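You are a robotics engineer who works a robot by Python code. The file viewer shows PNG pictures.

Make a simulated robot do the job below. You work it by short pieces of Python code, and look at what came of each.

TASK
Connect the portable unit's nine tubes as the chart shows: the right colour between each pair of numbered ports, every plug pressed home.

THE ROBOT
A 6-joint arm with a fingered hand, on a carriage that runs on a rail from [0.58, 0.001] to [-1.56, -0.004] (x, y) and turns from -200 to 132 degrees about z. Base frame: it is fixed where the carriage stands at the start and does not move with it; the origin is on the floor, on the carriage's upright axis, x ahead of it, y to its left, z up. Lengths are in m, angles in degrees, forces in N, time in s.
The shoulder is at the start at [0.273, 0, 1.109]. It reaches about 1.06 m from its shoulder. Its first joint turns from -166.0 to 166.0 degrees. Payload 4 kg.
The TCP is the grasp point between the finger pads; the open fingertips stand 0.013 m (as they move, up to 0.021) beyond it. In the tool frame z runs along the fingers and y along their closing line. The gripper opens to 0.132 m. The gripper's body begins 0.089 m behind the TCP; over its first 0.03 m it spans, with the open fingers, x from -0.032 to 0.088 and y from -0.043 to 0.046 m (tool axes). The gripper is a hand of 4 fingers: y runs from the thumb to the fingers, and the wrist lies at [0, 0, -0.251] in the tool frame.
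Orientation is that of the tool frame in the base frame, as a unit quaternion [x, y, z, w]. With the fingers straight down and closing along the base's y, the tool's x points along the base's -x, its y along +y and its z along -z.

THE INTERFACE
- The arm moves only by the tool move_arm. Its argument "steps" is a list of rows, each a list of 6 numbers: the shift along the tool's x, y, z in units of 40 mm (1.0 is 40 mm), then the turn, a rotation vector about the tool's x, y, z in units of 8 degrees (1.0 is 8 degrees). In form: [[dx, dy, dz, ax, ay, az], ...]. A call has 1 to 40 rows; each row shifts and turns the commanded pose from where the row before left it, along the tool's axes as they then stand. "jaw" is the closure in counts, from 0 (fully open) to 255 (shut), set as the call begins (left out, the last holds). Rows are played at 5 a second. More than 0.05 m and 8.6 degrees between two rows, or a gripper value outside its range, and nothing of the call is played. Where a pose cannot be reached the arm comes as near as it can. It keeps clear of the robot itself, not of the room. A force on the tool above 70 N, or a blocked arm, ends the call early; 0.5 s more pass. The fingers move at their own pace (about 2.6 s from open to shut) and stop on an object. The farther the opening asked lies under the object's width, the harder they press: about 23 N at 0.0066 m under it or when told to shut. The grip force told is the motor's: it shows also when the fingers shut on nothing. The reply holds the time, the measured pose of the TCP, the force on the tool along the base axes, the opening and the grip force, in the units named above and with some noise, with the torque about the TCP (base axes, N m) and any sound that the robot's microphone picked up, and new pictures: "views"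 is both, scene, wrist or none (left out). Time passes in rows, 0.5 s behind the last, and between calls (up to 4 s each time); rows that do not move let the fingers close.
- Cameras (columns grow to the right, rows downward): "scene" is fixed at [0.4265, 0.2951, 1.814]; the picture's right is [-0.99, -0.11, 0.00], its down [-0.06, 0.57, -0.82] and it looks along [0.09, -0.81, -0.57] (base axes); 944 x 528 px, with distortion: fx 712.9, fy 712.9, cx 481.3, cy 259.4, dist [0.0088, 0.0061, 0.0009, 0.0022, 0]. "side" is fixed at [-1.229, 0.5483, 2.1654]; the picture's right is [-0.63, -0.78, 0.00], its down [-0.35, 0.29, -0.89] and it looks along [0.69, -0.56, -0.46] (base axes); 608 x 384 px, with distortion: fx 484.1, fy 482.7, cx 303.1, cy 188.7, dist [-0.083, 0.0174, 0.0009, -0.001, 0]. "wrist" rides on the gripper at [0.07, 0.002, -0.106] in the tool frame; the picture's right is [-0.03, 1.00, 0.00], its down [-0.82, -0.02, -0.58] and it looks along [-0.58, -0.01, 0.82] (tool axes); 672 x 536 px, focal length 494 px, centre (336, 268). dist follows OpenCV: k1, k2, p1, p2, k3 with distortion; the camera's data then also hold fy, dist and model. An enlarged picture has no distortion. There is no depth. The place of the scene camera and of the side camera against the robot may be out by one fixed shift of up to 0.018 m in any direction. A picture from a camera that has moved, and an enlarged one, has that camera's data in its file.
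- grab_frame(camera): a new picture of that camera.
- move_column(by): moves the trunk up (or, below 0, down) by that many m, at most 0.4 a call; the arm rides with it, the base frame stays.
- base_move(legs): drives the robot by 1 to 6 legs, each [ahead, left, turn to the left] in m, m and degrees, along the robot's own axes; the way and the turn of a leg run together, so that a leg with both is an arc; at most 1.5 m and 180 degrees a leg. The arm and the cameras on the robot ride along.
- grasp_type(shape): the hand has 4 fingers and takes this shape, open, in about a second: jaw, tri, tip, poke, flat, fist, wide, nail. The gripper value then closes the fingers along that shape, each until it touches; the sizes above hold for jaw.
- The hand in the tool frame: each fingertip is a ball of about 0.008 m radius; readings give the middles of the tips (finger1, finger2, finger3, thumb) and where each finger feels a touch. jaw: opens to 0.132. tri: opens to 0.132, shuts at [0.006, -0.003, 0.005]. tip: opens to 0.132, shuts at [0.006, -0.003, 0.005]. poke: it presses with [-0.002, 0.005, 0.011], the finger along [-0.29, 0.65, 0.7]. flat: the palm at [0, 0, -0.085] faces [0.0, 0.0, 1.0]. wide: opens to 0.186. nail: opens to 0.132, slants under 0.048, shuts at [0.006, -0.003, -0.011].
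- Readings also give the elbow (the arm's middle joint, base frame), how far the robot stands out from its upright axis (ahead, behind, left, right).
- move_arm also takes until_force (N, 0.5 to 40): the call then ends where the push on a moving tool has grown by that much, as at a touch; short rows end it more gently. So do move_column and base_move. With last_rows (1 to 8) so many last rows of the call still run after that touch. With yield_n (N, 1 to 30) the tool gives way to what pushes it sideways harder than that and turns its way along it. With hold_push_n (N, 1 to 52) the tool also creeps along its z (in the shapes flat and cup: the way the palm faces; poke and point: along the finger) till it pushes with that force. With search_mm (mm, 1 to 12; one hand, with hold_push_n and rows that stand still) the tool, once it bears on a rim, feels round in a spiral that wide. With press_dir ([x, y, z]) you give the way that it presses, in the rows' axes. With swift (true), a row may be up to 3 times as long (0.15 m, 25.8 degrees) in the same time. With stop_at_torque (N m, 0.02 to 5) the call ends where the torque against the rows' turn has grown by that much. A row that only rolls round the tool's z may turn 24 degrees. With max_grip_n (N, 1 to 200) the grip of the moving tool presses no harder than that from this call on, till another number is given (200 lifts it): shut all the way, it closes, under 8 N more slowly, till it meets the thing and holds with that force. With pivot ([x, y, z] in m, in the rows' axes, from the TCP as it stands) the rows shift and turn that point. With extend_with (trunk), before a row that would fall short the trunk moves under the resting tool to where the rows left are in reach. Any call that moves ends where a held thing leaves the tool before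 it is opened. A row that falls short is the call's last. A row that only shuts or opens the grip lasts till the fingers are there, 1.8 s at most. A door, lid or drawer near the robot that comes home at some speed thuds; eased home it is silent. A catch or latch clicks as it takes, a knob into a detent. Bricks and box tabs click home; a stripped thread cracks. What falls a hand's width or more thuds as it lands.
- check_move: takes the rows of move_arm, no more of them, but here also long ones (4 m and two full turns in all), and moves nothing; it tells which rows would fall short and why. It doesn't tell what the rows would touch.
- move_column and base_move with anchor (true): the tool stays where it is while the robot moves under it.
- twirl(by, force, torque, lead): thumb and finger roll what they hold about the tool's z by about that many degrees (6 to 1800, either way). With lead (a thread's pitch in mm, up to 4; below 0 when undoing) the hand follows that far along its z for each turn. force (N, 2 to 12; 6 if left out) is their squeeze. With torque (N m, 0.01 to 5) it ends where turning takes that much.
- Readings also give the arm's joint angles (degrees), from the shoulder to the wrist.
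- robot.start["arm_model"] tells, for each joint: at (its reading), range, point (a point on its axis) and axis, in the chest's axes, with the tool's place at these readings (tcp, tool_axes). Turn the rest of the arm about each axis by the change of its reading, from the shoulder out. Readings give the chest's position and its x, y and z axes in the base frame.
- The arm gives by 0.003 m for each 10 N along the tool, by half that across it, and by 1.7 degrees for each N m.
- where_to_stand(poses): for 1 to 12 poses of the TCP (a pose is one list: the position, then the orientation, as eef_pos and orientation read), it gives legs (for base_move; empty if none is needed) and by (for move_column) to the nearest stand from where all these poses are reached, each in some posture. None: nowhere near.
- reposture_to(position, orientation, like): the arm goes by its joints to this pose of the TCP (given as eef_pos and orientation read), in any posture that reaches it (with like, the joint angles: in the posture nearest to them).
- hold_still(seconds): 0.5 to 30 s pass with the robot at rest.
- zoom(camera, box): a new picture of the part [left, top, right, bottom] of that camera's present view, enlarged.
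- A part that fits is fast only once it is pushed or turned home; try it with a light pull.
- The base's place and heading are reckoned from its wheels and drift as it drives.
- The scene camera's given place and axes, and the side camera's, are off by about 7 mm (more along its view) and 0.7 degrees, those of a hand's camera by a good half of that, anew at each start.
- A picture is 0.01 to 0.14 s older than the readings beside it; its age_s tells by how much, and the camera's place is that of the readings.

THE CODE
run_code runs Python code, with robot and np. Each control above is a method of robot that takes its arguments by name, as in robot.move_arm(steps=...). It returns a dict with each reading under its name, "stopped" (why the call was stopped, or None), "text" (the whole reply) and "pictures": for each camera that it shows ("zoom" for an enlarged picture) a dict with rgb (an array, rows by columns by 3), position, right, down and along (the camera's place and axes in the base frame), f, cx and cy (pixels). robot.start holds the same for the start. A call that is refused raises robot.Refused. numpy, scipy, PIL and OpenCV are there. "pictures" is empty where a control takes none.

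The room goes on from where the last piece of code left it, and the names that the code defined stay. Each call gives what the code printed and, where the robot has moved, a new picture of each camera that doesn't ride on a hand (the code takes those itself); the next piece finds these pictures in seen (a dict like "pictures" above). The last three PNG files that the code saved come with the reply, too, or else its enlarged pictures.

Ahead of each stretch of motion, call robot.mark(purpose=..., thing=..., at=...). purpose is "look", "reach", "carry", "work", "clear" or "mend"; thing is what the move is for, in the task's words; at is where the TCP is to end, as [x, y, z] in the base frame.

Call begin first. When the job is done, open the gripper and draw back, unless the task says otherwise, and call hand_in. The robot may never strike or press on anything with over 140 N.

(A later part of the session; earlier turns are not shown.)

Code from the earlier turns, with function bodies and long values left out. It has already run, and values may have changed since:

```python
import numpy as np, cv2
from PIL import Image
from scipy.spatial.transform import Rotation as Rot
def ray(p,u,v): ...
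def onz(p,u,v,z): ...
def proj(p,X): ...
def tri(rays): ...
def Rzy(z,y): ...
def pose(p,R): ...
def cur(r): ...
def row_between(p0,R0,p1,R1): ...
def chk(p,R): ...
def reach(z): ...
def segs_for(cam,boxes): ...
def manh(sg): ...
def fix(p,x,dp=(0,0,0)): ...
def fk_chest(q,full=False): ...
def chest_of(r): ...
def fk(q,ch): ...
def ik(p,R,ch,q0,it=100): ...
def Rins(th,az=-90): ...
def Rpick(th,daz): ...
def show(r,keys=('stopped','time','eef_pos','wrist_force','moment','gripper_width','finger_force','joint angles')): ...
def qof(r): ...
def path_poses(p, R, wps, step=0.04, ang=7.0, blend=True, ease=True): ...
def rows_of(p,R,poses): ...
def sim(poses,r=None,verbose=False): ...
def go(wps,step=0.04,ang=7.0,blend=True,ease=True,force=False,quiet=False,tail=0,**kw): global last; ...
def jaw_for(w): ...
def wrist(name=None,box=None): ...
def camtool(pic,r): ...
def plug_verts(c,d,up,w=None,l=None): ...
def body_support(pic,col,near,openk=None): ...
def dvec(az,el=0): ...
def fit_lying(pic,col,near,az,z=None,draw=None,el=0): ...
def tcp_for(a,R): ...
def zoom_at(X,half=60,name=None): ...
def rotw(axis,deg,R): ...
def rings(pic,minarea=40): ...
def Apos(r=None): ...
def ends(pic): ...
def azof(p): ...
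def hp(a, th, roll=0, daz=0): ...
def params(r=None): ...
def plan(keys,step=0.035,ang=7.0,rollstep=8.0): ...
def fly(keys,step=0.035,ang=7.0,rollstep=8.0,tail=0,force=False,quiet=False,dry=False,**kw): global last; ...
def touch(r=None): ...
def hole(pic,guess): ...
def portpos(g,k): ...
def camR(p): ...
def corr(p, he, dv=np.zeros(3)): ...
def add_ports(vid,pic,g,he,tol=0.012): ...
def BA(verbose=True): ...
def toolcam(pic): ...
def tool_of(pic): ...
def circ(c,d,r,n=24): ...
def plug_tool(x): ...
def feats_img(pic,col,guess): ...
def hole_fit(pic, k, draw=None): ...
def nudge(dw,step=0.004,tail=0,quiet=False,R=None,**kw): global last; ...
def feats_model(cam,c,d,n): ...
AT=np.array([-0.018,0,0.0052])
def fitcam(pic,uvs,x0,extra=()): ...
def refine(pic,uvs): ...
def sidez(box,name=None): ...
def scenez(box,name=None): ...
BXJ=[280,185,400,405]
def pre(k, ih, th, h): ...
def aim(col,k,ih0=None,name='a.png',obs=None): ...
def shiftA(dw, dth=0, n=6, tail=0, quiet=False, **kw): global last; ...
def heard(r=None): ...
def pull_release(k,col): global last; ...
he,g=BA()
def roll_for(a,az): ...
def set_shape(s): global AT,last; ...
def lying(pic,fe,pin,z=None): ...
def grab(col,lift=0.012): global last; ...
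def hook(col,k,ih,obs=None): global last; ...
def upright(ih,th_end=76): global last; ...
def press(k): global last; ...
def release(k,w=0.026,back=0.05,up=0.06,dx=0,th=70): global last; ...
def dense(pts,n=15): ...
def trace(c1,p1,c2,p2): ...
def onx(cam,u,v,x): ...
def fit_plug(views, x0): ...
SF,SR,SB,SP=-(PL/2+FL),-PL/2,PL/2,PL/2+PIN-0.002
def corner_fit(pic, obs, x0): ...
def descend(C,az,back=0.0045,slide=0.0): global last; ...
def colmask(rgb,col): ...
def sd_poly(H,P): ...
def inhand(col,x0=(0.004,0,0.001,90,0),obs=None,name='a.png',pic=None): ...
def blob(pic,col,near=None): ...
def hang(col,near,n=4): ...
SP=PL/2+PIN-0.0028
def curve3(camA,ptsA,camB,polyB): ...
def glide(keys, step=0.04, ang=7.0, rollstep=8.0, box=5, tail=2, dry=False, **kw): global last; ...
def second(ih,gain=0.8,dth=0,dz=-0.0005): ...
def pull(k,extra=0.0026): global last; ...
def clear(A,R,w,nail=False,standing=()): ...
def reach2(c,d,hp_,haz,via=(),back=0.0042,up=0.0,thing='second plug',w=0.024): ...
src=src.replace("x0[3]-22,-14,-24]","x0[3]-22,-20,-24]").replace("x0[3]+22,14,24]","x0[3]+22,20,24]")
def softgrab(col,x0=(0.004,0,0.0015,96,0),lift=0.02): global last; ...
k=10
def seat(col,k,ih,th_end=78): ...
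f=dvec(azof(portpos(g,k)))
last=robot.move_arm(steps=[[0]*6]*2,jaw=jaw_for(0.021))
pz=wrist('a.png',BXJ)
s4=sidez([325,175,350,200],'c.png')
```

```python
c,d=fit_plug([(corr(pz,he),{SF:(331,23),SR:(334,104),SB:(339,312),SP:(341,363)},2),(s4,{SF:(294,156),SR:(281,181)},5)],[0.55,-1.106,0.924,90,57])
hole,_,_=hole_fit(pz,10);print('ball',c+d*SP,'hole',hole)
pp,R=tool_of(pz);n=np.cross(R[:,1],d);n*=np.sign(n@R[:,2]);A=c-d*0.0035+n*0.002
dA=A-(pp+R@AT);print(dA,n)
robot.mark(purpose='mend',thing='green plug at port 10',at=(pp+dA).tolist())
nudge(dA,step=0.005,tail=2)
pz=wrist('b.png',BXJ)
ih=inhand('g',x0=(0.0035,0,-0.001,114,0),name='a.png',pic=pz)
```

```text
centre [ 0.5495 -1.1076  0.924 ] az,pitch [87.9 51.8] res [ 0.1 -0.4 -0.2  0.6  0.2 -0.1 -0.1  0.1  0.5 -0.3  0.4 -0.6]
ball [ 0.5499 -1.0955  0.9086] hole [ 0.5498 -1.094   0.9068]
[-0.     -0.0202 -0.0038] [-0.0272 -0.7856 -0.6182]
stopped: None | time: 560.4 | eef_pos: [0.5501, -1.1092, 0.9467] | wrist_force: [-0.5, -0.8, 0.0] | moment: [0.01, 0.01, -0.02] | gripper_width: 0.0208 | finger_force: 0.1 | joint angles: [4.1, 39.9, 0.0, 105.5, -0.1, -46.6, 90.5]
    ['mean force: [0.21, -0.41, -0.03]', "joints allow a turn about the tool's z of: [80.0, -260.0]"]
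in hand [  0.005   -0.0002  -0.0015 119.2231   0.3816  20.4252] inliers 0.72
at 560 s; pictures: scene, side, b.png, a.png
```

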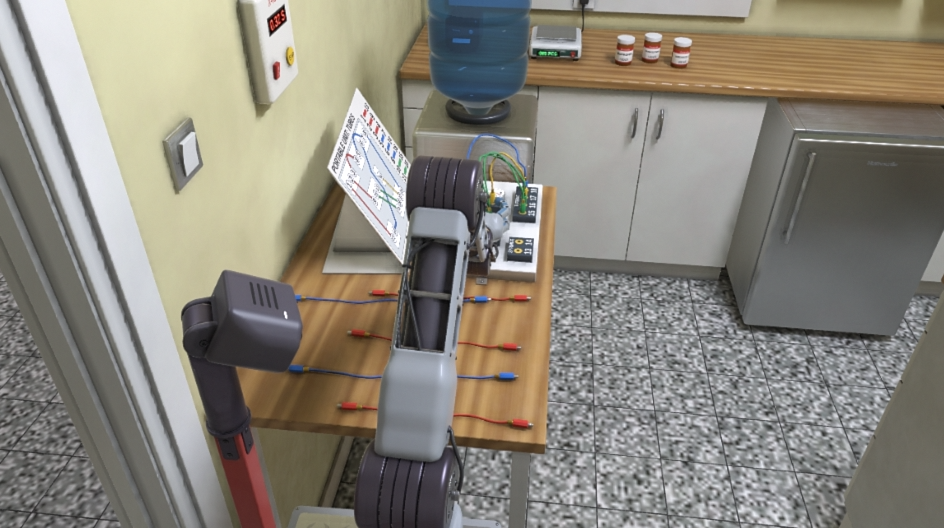

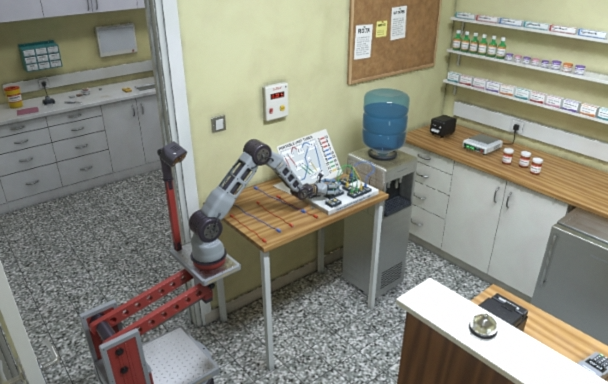

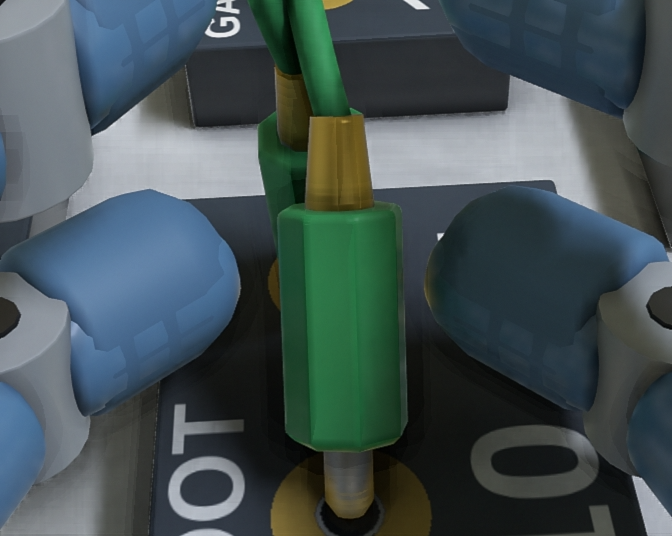

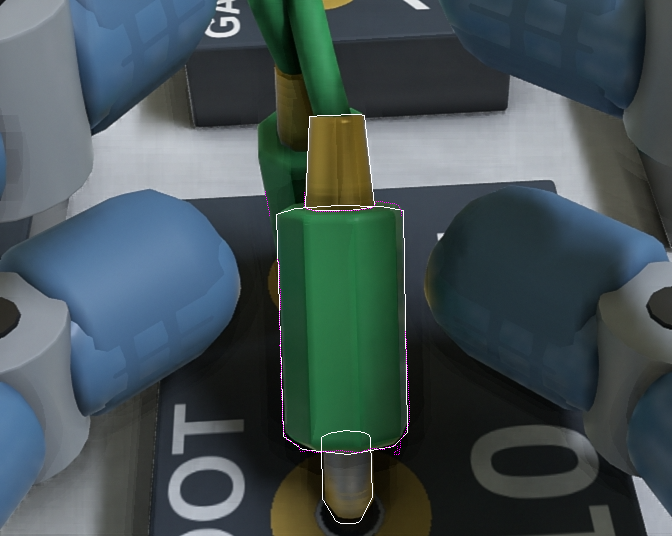

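```python
last=robot.move_arm(steps=[[0]*6]*3,jaw=243,max_grip_n=5);show(last);print(last['fingertips'])
pz=wrist('b.png',BXJ)
ih=inhand('g',x0=(0.0045,0,-0.001,118,0),name='b.png',pic=pz)
def arc(t0,t1,L,down=0.0008,n=5,dth=0):
    # swing the front pair about the pin from tilt t0 to t1 (degrees, leaning away from the robot)
    global last
    f=dvec(azof(portpos(g,k)));p,R=cur(last);a=p+R@AT;poses=[]
    for i in range(1,n+1):
        t=np.radians(t0+(t1-t0)*i/n);Ri=R@Rot.from_euler('y',dth*i/n,degrees=True).as_matrix()
        poses.append((tcp_for(a+L*f*(np.sin(t)-np.sin(np.radians(t0)))+[0,0,L*(np.cos(t)-np.cos(np.radians(t0)))-down*i/n],Ri),Ri))
    last=robot.move_arm(steps=rows_of(p,R,poses)+[[0]*6]*2);show(last)
if touch() and abs(ih['x'][3]-119)<10 and ih['x'][0]<0.0085:
    arc(38,18,0.024,down=0.0012)
    ih=aim('g',k,dict(x=np.r_[0.004,0,0.0,100,0]))
```

```text
stopped: None | time: 561.7 | eef_pos: [0.5501, -1.1094, 0.9469] | wrist_force: [0.0, 0.3, 0.8] | moment: [0.01, 0.03, 0.0] | gripper_width: 0.0086 | finger_force: 4.8 | joint angles: [4.1, 39.9, 0.0, 105.5, -0.2, -46.7, 90.5]
    ['mean force: [-0.3, -0.22, -0.06]', 'touch: [-, [-0.0167, 0.0066, 0.0021], [-0.018, -0.0062, 0.0032], -]', "joints allow a turn about the tool's z of: [80.0, -260.0]"]
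[[0.0177, 0.0059, 0.0022], [-0.0181, 0.0123, 0.0049], [-0.017, -0.012, 0.005], [0.0181, -0.0074, 0.0029]]
in hand [  0.0057  -0.0009  -0.0015 115.8991   1.9197  20.2975] inliers 0.53
stopped: None | time: 563.7 | eef_pos: [0.5496, -1.103, 0.9489] | wrist_force: [0.2, -2.6, 0.9] | moment: [-0.08, -0.01, -0.02] | gripper_width: 0.0064 | finger_force: 0.0 | joint angles: [4.1, 39.1, 0.0, 106.9, -0.2, -47.3, 90.6]
    ['mean force: [0.28, -1.53, 1.09]', 'touch: [-, [-0.0182, 0.0064, 0.0032], [-0.0178, -0.0078, 0.0028], -]', "joints allow a turn about the tool's z of: [80.0, -260.0]"]
in hand [  0.0039  -0.0015  -0.0015  99.006    2.8927 -24.    ] inliers 0.65
hole [ 0.5506 -1.0942  0.9068] r 0.0091 54 grid [ 0.5498 -1.0939  0.9068] | tip [ 0.5508 -1.0954  0.9051] dir [-0.0308  0.3047 -0.9519] | hole-tip [-0.0002  0.0012  0.0017] | pose [ 0.55   -1.1023  0.9483]
at 564 s; pictures: scene, side, b.png, a.png
```

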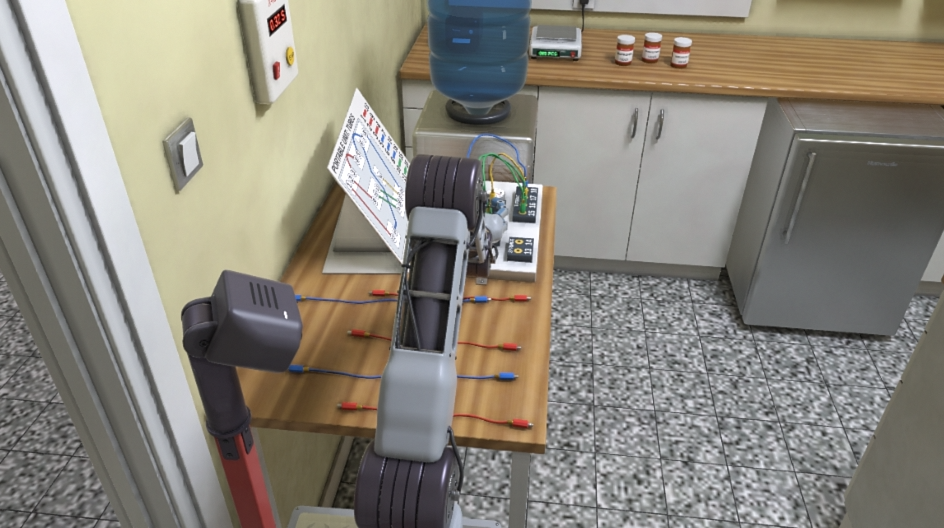

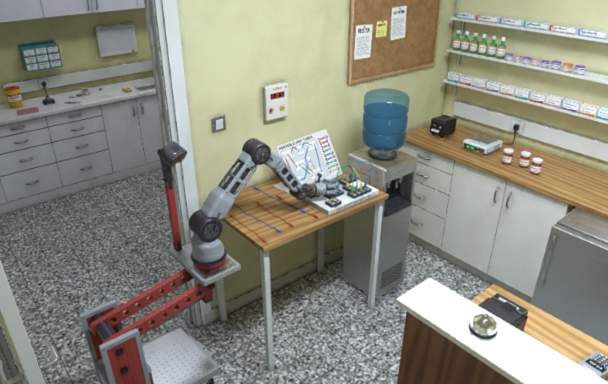

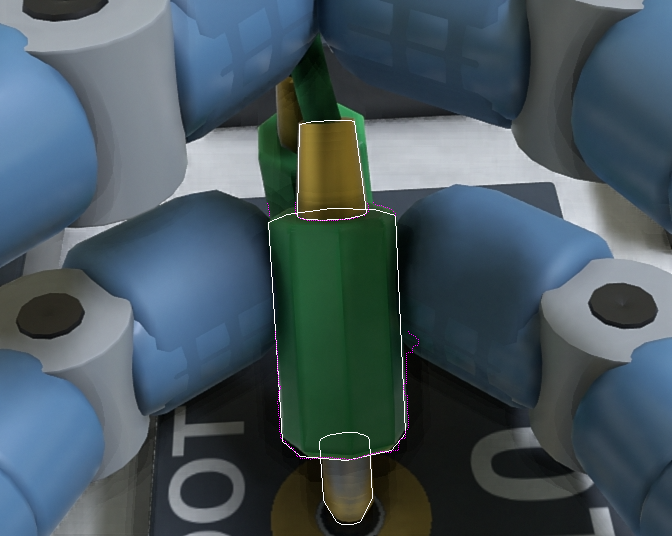

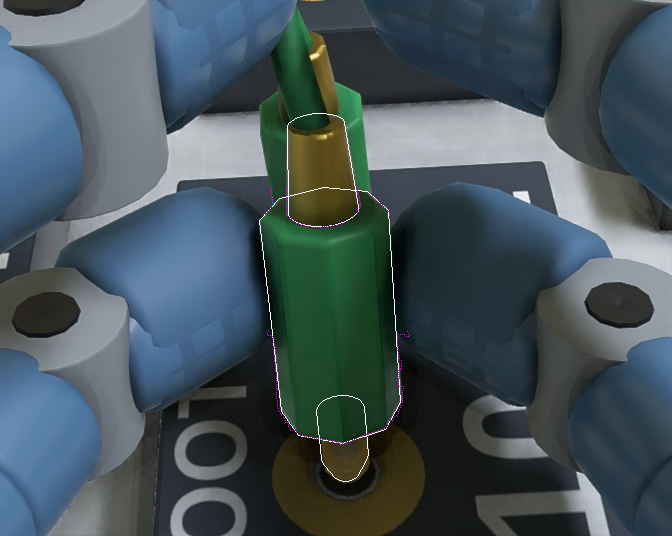

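```python
arc(18,0,0.025,down=0.001,dth=-3)
ih=aim('g',k,dict(x=np.r_[0.003,-0.001,0.0,81,2]));print(last['fingertips'])
```

```text
stopped: None | time: 565.6 | eef_pos: [0.5498, -1.0987, 0.9486] | wrist_force: [0.5, -4.2, 1.5] | moment: [-0.13, 0.0, 0.03] | gripper_width: 0.0079 | finger_force: 0.0 | joint angles: [4.1, 37.5, 0.0, 107.5, -0.1, -43.5, 90.1]
    ['mean force: [0.79, -4.33, 1.42]', 'touch: [-, [-0.0188, 0.0068, 0.0034], [-0.0183, -0.007, 0.0031], -]', "joints allow a turn about the tool's z of: [80.0, -260.0]"]
in hand [  0.0032  -0.0017  -0.0001  85.5916   2.9376 -22.0332] inliers 0.7
hole [ 0.5502 -1.0957  0.9068] r 0.00919 48 grid [ 0.5498 -1.0939  0.9068] | tip [ 0.5502 -1.0958  0.9063] dir [-0.046   0.1244 -0.9912] | hole-tip [-0.      0.0001  0.0005] | pose [ 0.5498 -1.0975  0.9503]
[[0.0185, 0.0109, 0.0042], [-0.0175, 0.0129, 0.0047], [-0.0184, -0.0123, 0.006], [0.0177, -0.0119, 0.0049]]
at 566 s; pictures: scene, side, a.png
```

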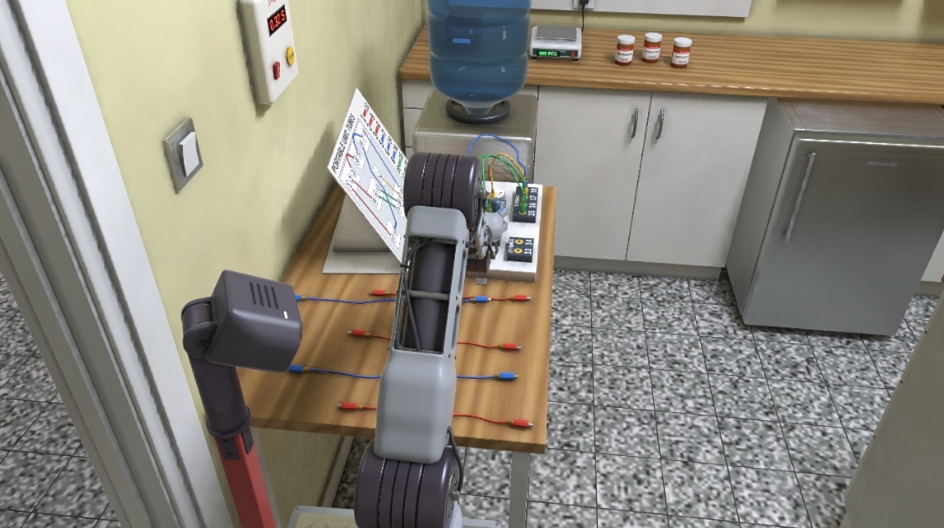

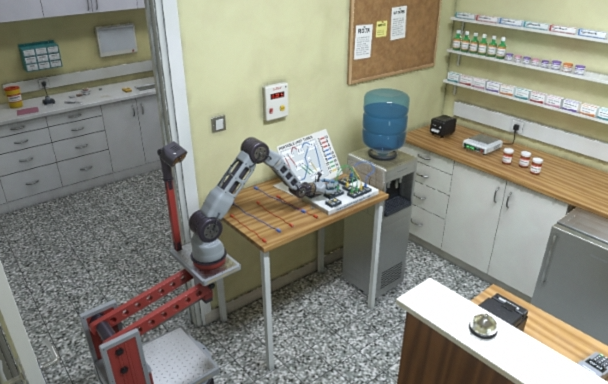

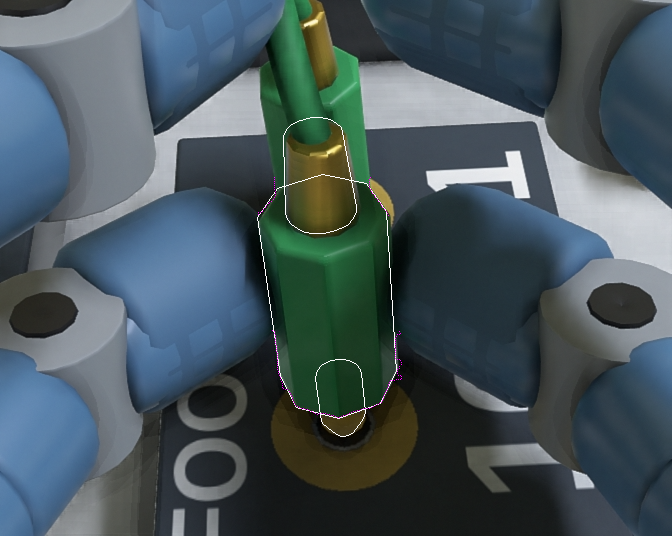

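```python
nudge([-0.0004,-0.0003,-0.0015],step=0.001,tail=2)
last=robot.move_arm(steps=[[0]*6]*3,jaw=255,max_grip_n=11);show(last);print(last['fingertips'])
ih=aim('g',k,dict(x=np.r_[0.003,-0.001,0.0,83,2]))
```

```text
stopped: None | time: 566.7 | eef_pos: [0.5502, -1.0965, 0.9466] | wrist_force: [0.0, -1.2, 2.5] | moment: [-0.03, 0.02, -0.03] | gripper_width: 0.0056 | finger_force: 0.1 | joint angles: [4.1, 37.4, 0.0, 107.6, -0.1, -43.4, 90.1]
    ['mean force: [0.8, -0.72, 2.37]', 'touch: [-, [-0.0189, 0.0068, 0.0043], [-0.0188, -0.0062, 0.0027], -]', "joints allow a turn about the tool's z of: [80.0, -260.0]"]
stopped: None | time: 568.1 | eef_pos: [0.5487, -1.0974, 0.9474] | wrist_force: [-0.9, -1.2, 1.0] | moment: [-0.06, 0.02, -0.01] | gripper_width: 0.0 | finger_force: 10.6 | joint angles: [4.1, 37.5, 0.0, 107.6, -0.1, -43.4, 90.0]
    ['mean force: [-0.56, -0.37, 1.12]', 'touch: [-, [-0.0191, 0.0069, 0.0029], [-0.0195, -0.005, 0.003], -]', "joints allow a turn about the tool's z of: [80.0, -260.0]"]
[[0.018, 0.0045, 0.0053], [-0.0177, 0.0116, 0.0058], [-0.0181, -0.0101, 0.0039], [0.0173, -0.0026, 0.0051]]
in hand [ 0.0044 -0.0013  0.0007 87.9438  4.4381 21.1927] inliers 0.39
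hole [ 0.5508 -1.0923  0.9068] r 0.009 44 grid [ 0.5498 -1.0939  0.9068] | tip [ 0.5493 -1.0926  0.9002] dir [-0.0727  0.1707 -0.9826] | hole-tip [0.0015 0.0002 0.0065] | pose [ 0.5502 -1.095   0.9454]
at 569 s; pictures: scene, side, a.png
```

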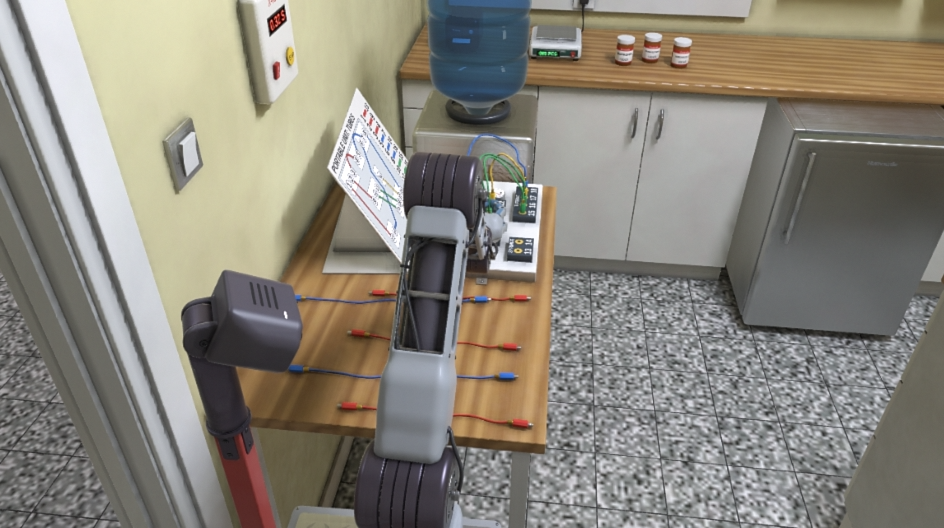

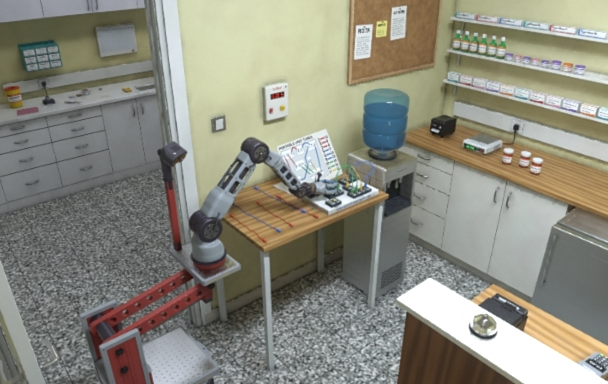

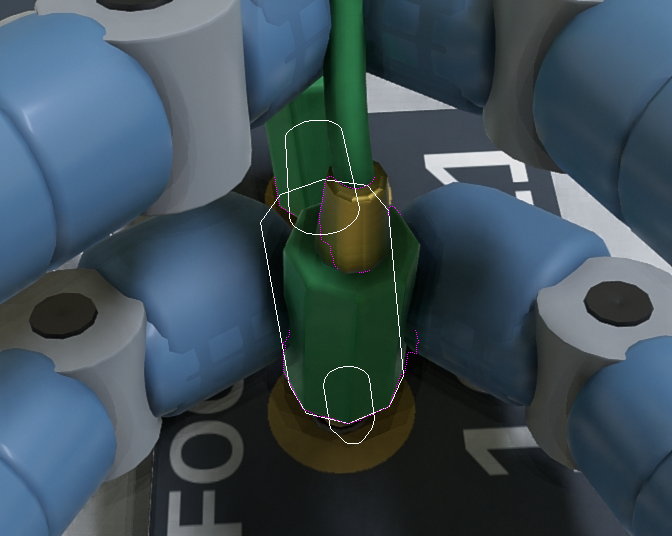

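```python
src2=src.replace("-0.006,-0.0015,","-0.006,-0.008,").replace("[(x[2]-0.0012)/0.0012]*12","[(x[2]-x0[2])/0.003]*2").replace("def inhand(","def inhand_free(").replace("-20,-24]","-20,-35]").replace("20,24]","20,35]").replace("np.r_[x0,0]","np.r_[x0,roll0]").replace("pic=None):","pic=None,roll0=0):").replace("[x[5]/10]*2","[(x[5]-roll0)/10]*2");exec(src2)
pz=ih['pic']
ih=inhand_free('g',x0=(0.003,0.001,-0.003,73,-2),pic=pz,roll0=22)
pp,R=tool_of(pz);print(pp+R@ih['tip'],R@ih['d'],hole_fit(pz,10)[0]);s4=sidez([325,175,350,200],'c.png')
```

```text
in hand [-0.002   0.0004 -0.0059 72.7662 -3.2003 20.1389] inliers 0.63
[ 0.5509 -1.0926  0.906 ] [ 0.0497 -0.0977 -0.9939] [ 0.5508 -1.0924  0.9068]
at 573 s; pictures: a.png, c.png
```

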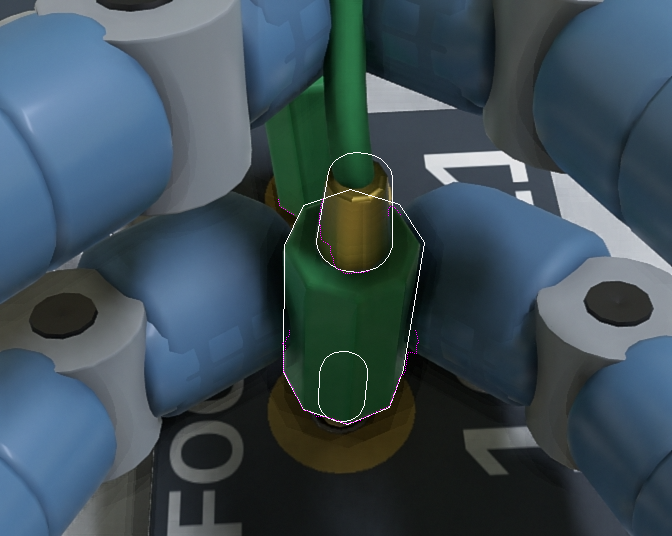

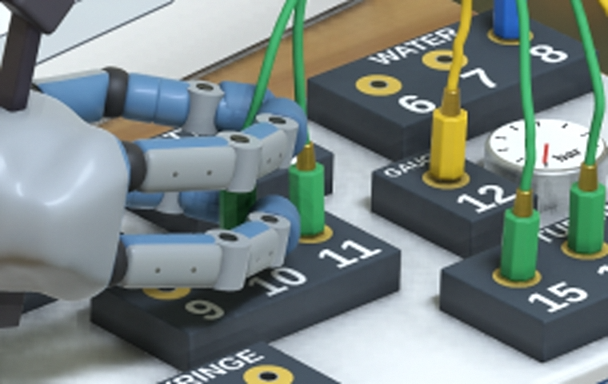

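```python
last=robot.hold_still(seconds=0.5);show(last);print(last['fingertips'])
pz=wrist('b.png',BXJ)
ih=inhand_free('g',x0=(0.0,0.001,-0.005,73,-2),pic=pz,roll0=20)
pp,R=tool_of(pz);print(pp+R@ih['tip'],R@ih['d'],hole_fit(pz,10)[0])
```

```text
stopped: None | time: 578.0 | eef_pos: [0.5488, -1.0975, 0.9475] | wrist_force: [-0.8, -1.5, 0.2] | moment: [-0.04, 0.07, 0.0] | gripper_width: 0.0 | finger_force: 10.7 | joint angles: [4.1, 37.5, 0.0, 107.6, -0.1, -43.4, 90.0]
    ['mean force: [-0.93, -1.18, -0.25]', 'touch: [-, [-0.0191, 0.0068, 0.0032], [-0.0195, -0.0046, 0.0029], -]']
[[0.018, 0.0045, 0.0053], [-0.0177, 0.0116, 0.0058], [-0.0181, -0.0101, 0.0039], [0.0173, -0.0026, 0.0051]]
in hand [-0.0049  0.0003 -0.0074 71.6705 -3.1642 20.3646] inliers 0.62
[ 0.5509 -1.0911  0.9086] [ 0.0483 -0.1169 -0.9918] [ 0.5508 -1.0924  0.9068]
at 579 s; pictures: scene, side, b.png, a.png
```

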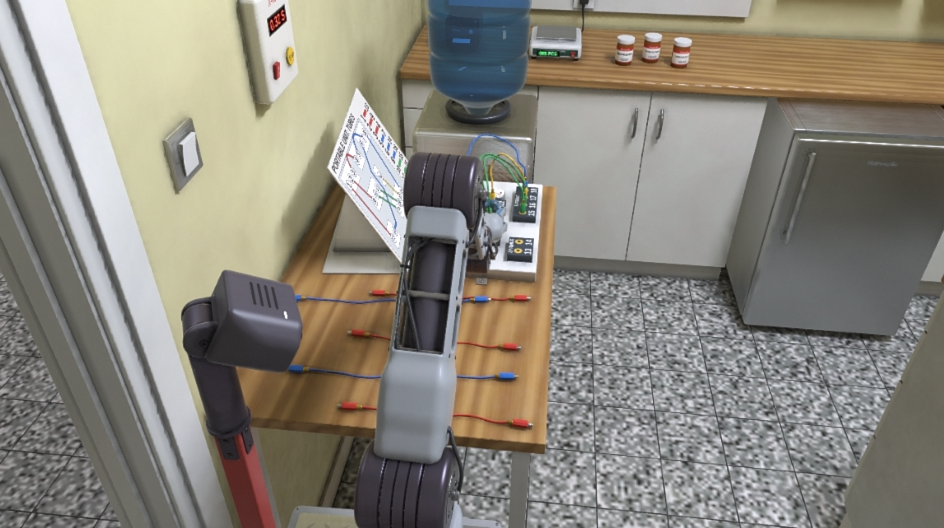

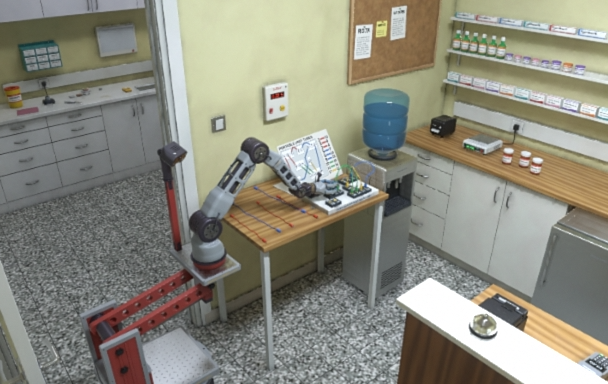

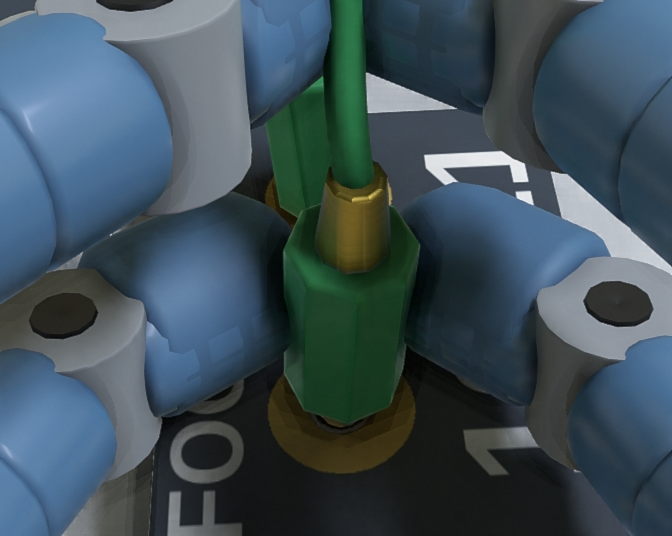

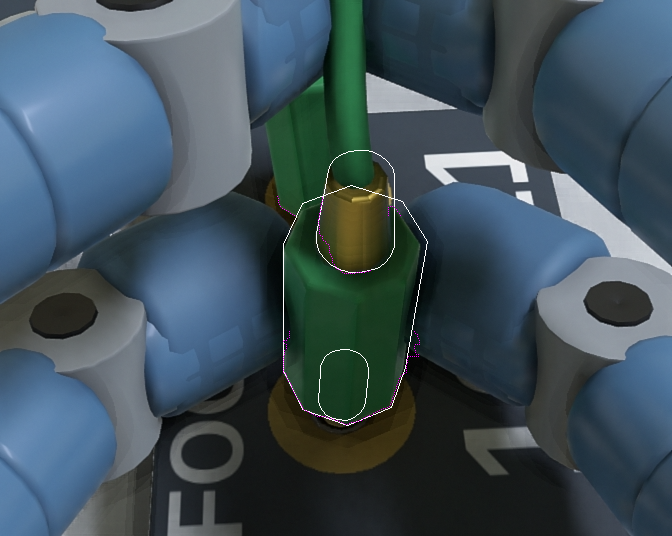

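```python
robot.mark(purpose='work',thing='green plug into port 10',at=(np.array(last['eef_pos'])-[0,0,0.009]).tolist())
nudge([0.001,-0.0022,-0.0008],step=0.001,tail=2);z0=wrist(None,BXJ);zs=last['eef_pos'][2]
nudge([0,0,-0.016],step=0.0016,tail=2,until_force=18);z1=wrist(None,BXJ);print('went',zs-last['eef_pos'][2],heard())
Image.fromarray(np.concatenate([q['rgb'][:,130:540] for q in(z0,z1)],1)).save('a.png')
```

```text
stopped: None | time: 580.0 | eef_pos: [0.5504, -1.0979, 0.9472] | wrist_force: [-2.5, -0.1, 3.7] | moment: [0.0, 0.11, 0.01] | gripper_width: 0.0 | finger_force: 11.5 | joint angles: [3.9, 37.7, 0.0, 107.3, 0.2, -43.2, 89.7]
    ['mean force: [-2.3, 0.1, 2.61]', 'touch: [-, [-0.0193, 0.0068, 0.0032], [-0.0188, -0.0038, 0.0028], -]', "joints allow a turn about the tool's z of: [80.0, -260.0]"]
stopped: None | time: 582.7 | eef_pos: [0.5507, -1.1009, 0.9348] | wrist_force: [-1.0, -7.1, 9.3] | moment: [-0.12, 0.03, 0.02] | gripper_width: 0.0 | finger_force: 11.5 | joint angles: [3.9, 39.4, 0.0, 106.8, 0.0, -45.2, 89.9]
    ['mean force: [-1.29, -8.46, 9.35]', 'touch: [-, [-0.02, 0.0057, 0.0013], [-0.0192, -0.0042, -0.0003], -]', "joints allow a turn about the tool's z of: [80.0, -260.0]"]
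went 0.012400000000000078 []
at 583 s; pictures: scene, side, a.png
```

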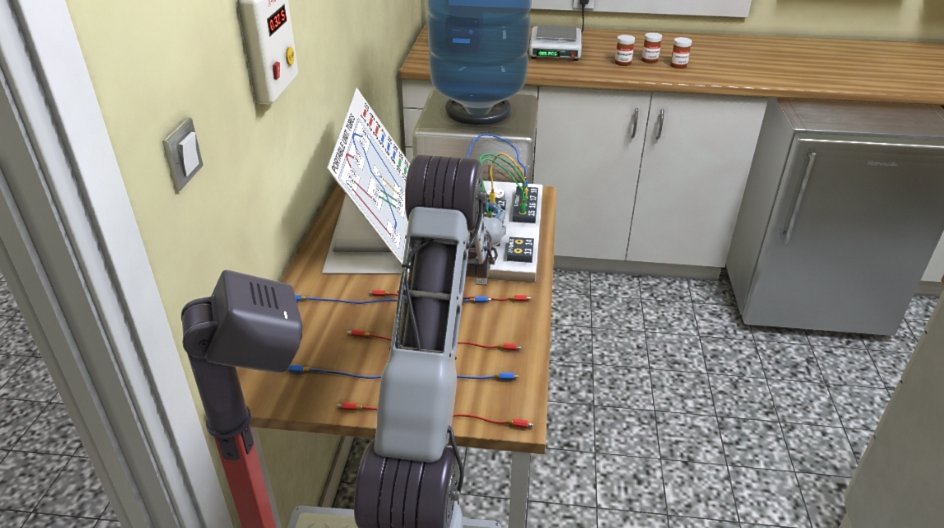

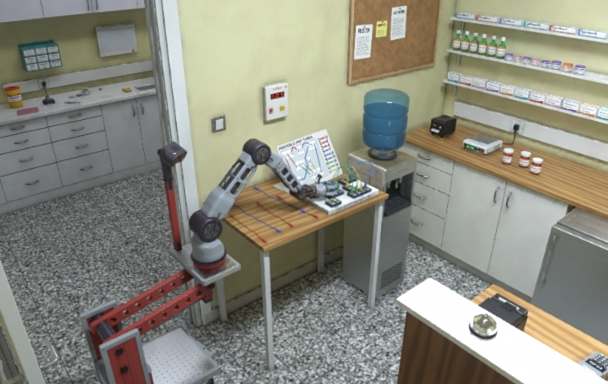

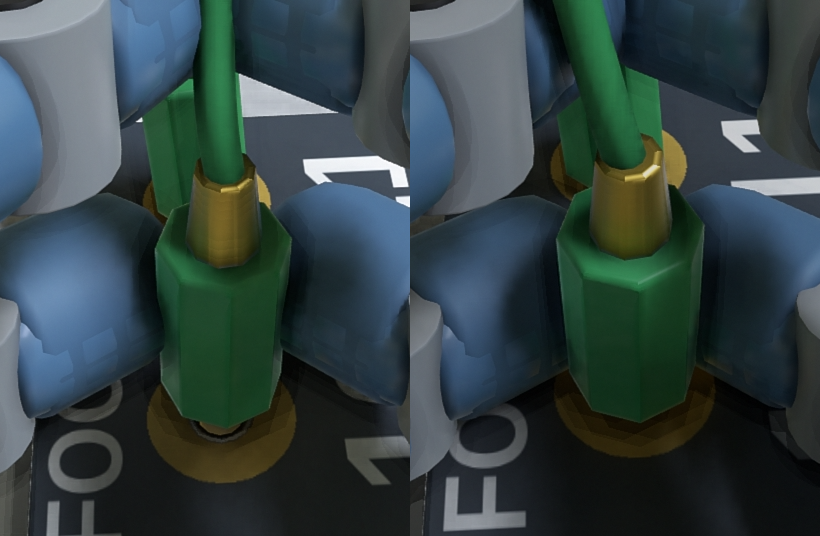

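```python
robot.mark(purpose='mend',thing='green plug at port 10',at=(np.array(last['eef_pos'])+[0,0.006,0.01]).tolist())
nudge([0,-0.002,0.003],tail=1,jaw=jaw_for(0.02),quiet=True)
a=Apos();tgt=portpos(g,k)+[0.0003,0.0003,0.0205];print(a,tgt)
nudge(tgt-a,step=0.004,tail=2)
pz=wrist('b.png',BXJ)
ih=inhand_free('g',x0=(0.004,0.0,0.0005,78,0),pic=pz,roll0=20)
pp,R=tool_of(pz);hole=hole_fit(pz,10)[0];print(pp+R@ih['tip'],R@ih['d'],hole,'hole-A in tool',R.T@(hole-(pp+R@AT)),hole-(pp+R@AT))
```

```text
[ 0.5512 -1.1022  0.9155] [ 0.5501 -1.0936  0.9273]
stopped: None | time: 584.9 | eef_pos: [0.5512, -1.0906, 0.9452] | wrist_force: [-0.6, -0.6, 0.4] | moment: [-0.02, -0.04, -0.01] | gripper_width: 0.0195 | finger_force: 0.0 | joint angles: [4.0, 37.3, 0.0, 108.7, 0.0, -44.2, 90.0]
    ['mean force: [0.12, -0.09, 0.12]', "joints allow a turn about the tool's z of: [80.0, -260.0]"]
in hand [ 0.0025 -0.0005  0.0016 74.3299  0.5792 16.9329] inliers 0.86
[ 0.5501 -1.0959  0.9017] [-0.0131 -0.0675 -0.9976] [ 0.55   -1.0957  0.9068] hole-A in tool [-0.0186 -0.0001  0.007 ] [-0.     -0.003  -0.0197]
at 585 s; pictures: scene, side, b.png, a.png
```

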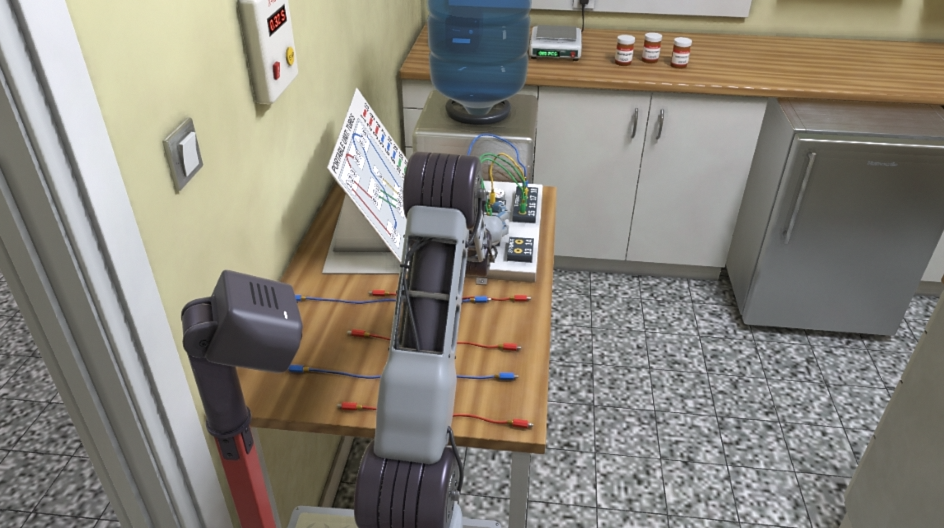

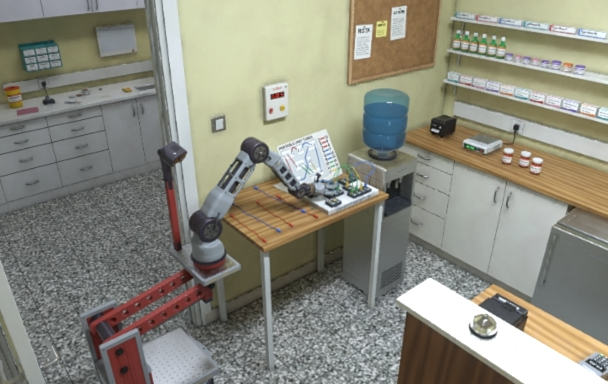

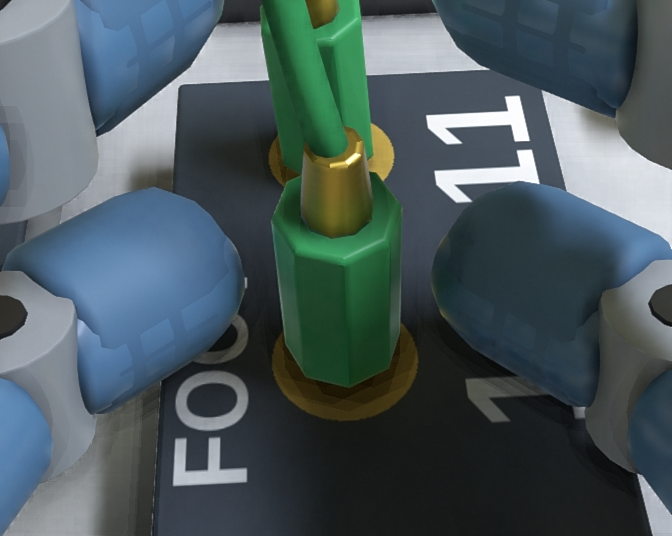

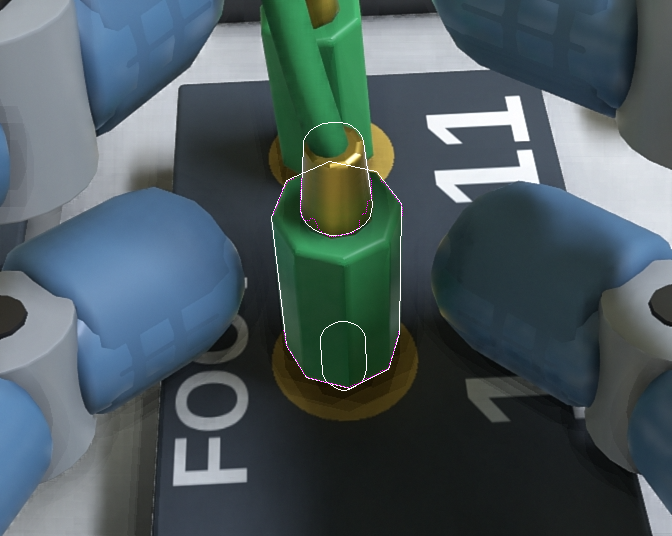

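```python
nudge([0,-0.0017,0.002],tail=0,quiet=True)
last=robot.move_arm(steps=[[0]*6]*3,jaw=255,max_grip_n=6);show(last)
last=robot.move_arm(steps=[[0]*6]*2,jaw=255,max_grip_n=200);show(last)
z0=wrist(None,BXJ);zs=last['eef_pos'][2]
robot.mark(purpose='work',thing='green plug into port 10',at=(np.array(last['eef_pos'])-[0,0,0.005]).tolist())
nudge([0,0,-0.0145],step=0.0016,tail=2,until_force=20);z1=wrist(None,BXJ);print('went',zs-last['eef_pos'][2],heard())
Image.fromarray(np.concatenate([q['rgb'][:,130:540] for q in(z0,z1)],1)).save('a.png')
```

```text
stopped: None | time: 587.0 | eef_pos: [0.55, -1.0945, 0.9471] | wrist_force: [-0.2, -0.7, -1.1] | moment: [-0.02, 0.03, -0.02] | gripper_width: 0.0003 | finger_force: 5.8 | joint angles: [4.0, 37.3, 0.0, 108.2, 0.0, -43.8, 89.9]
    ['mean force: [-0.2, -0.23, 0.32]', 'touch: [-, [-0.0193, 0.0092, 0.004], [-0.0186, -0.0044, 0.0038], -]', "joints allow a turn about the tool's z of: [80.0, -260.0]"]
stopped: None | time: 587.9 | eef_pos: [0.5506, -1.0954, 0.9465] | wrist_force: [-0.2, -2.7, -0.2] | moment: [-0.06, 0.05, 0.03] | gripper_width: 0.0003 | finger_force: 23.0 | joint angles: [4.0, 37.4, 0.0, 108.1, 0.0, -43.9, 90.0]
    ['mean force: [-0.22, -2.74, 0.31]', 'touch: [-, [-0.0189, 0.0085, 0.0035], [-0.0193, -0.0045, 0.0025], -]', "joints allow a turn about the tool's z of: [80.0, -260.0]"]
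stopped: stopped in row 11: the force on the tool changed by as much as was asked; the commanded pose now lies on the row's line, as far along as the tool got | time: 590.6 | eef_pos: [0.5503, -1.0962, 0.9457] | wrist_force: [-0.1, -0.3, 4.6] | moment: [0.06, -0.01, 0.04] | gripper_width: 0.0003 | finger_force: 23.0 | joint angles: [4.0, 38.0, 0.0, 108.0, 0.0, -45.2, 90.0]
    ['touch: [-, [-0.0191, 0.0078, 0.0033], [-0.0197, -0.0036, 0.0031], -]', "joints allow a turn about the tool's z of: [80.0, -260.0]", "stopped in row 11: the force on the tool changed by as much as was asked; the commanded pose now lies on the row's line, as far along as the tool got"]
went 0.0008000000000000229 []
at 591 s; pictures: scene, side, a.png
```

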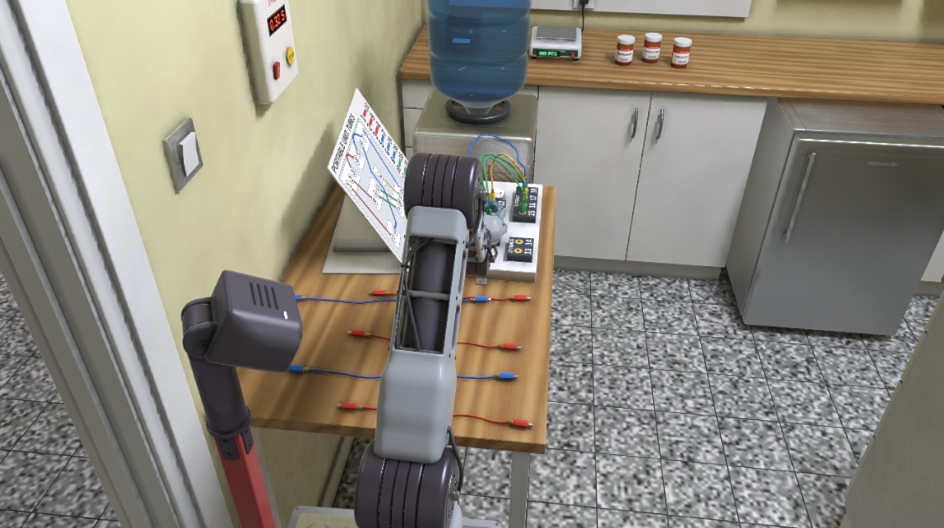

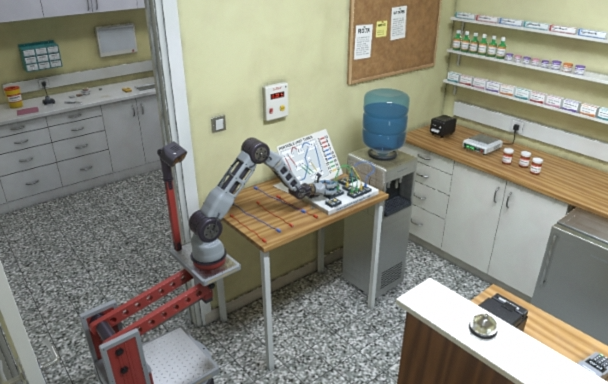

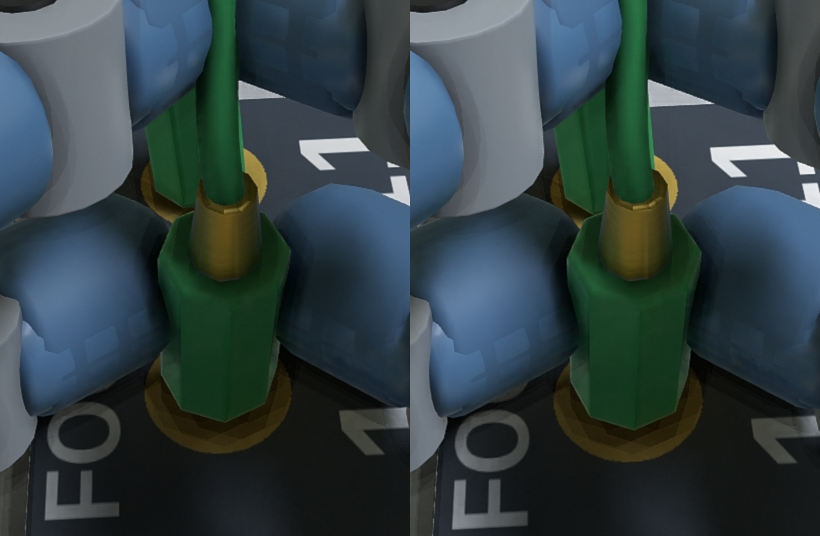

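```python
pz=wrist('b.png',[295,230,390,370]);s4=sidez([329,178,345,194],'c.png');print(params())
ih=inhand_free('g',x0=(0.004,0.0,-0.002,72,0),pic=wrist(None,BXJ),roll0=18)
pp,R=tool_of(ih['pic']);hole=hole_fit(ih['pic'],10)[0];print(pp+R@ih['tip'],R@ih['d'],hole,hole-(pp+R@AT))
```

```text
[ 0.5502 -1.098   0.9271 79.3838 -0.0464]
in hand [ 0.0002  0.001  -0.0054 73.2721 -2.7335 19.3998] inliers 0.64
[ 0.5502 -1.0938  0.9039] [ 0.0417 -0.1056 -0.9935] [ 0.5499 -1.0947  0.9068] [-0.0002  0.0022 -0.0201]
at 591 s; pictures: b.png, c.png, a.png
```

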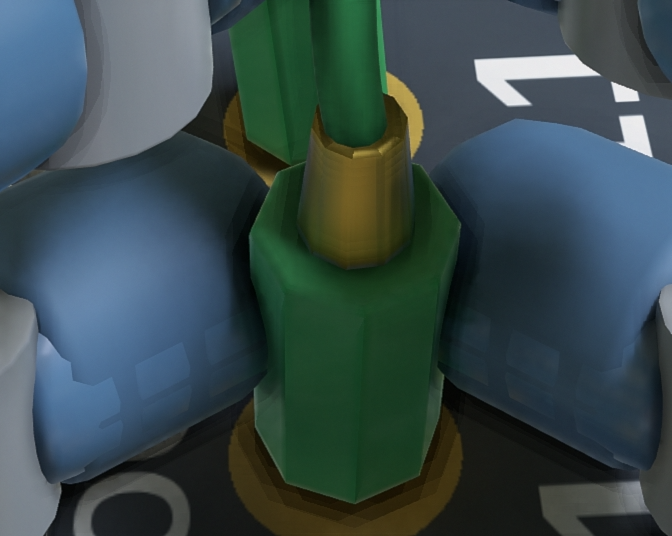

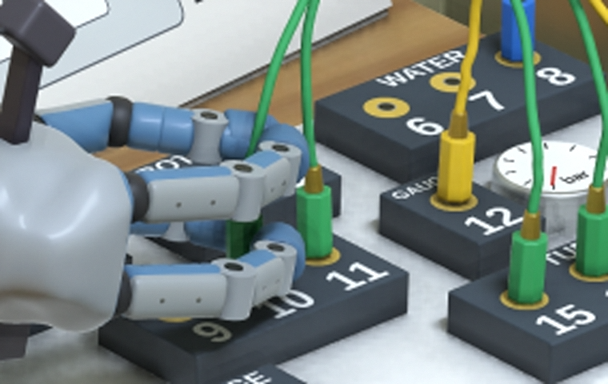

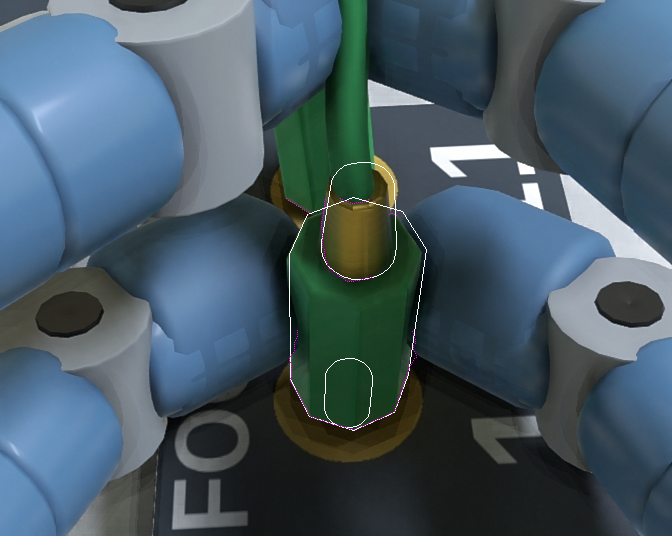

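```python
f=dvec(azof(portpos(g,k)))
shiftA(f*0.0024+[0.0008,0,0.0003],dth=-5.5,n=4,tail=2)
ih=inhand_free('g',x0=(0.002,0.001,-0.004,73,-2),pic=wrist(None,BXJ),roll0=18)
pp,R=tool_of(ih['pic']);hole=hole_fit(ih['pic'],10)[0];print(pp+R@ih['tip'],R@ih['d'],hole,params())
```

```text
stopped: None | time: 591.8 | eef_pos: [0.55, -1.0995, 0.9452] | wrist_force: [0.0, 0.0, 3.6] | moment: [-0.01, 0.03, 0.0] | gripper_width: 0.0003 | finger_force: 23.6 | joint angles: [4.0, 36.5, 0.0, 105.9, -0.1, -36.1, 90.1]
    ['mean force: [-0.32, -0.25, 3.05]', 'touch: [-, [-0.0191, 0.0082, 0.0022], [-0.0193, -0.0039, 0.0028], -]', "joints allow a turn about the tool's z of: [80.0, -260.0]"]
in hand [-0.0001  0.0007 -0.0056 71.6073 -0.3427 20.029 ] inliers 0.69
[ 0.5498 -1.0939  0.9043] [ 0.0059 -0.0376 -0.9993] [ 0.5499 -1.0948  0.9068] [ 0.55   -1.0995  0.9265 73.9652  0.0711]
at 592 s; pictures: scene, side, a.png
```

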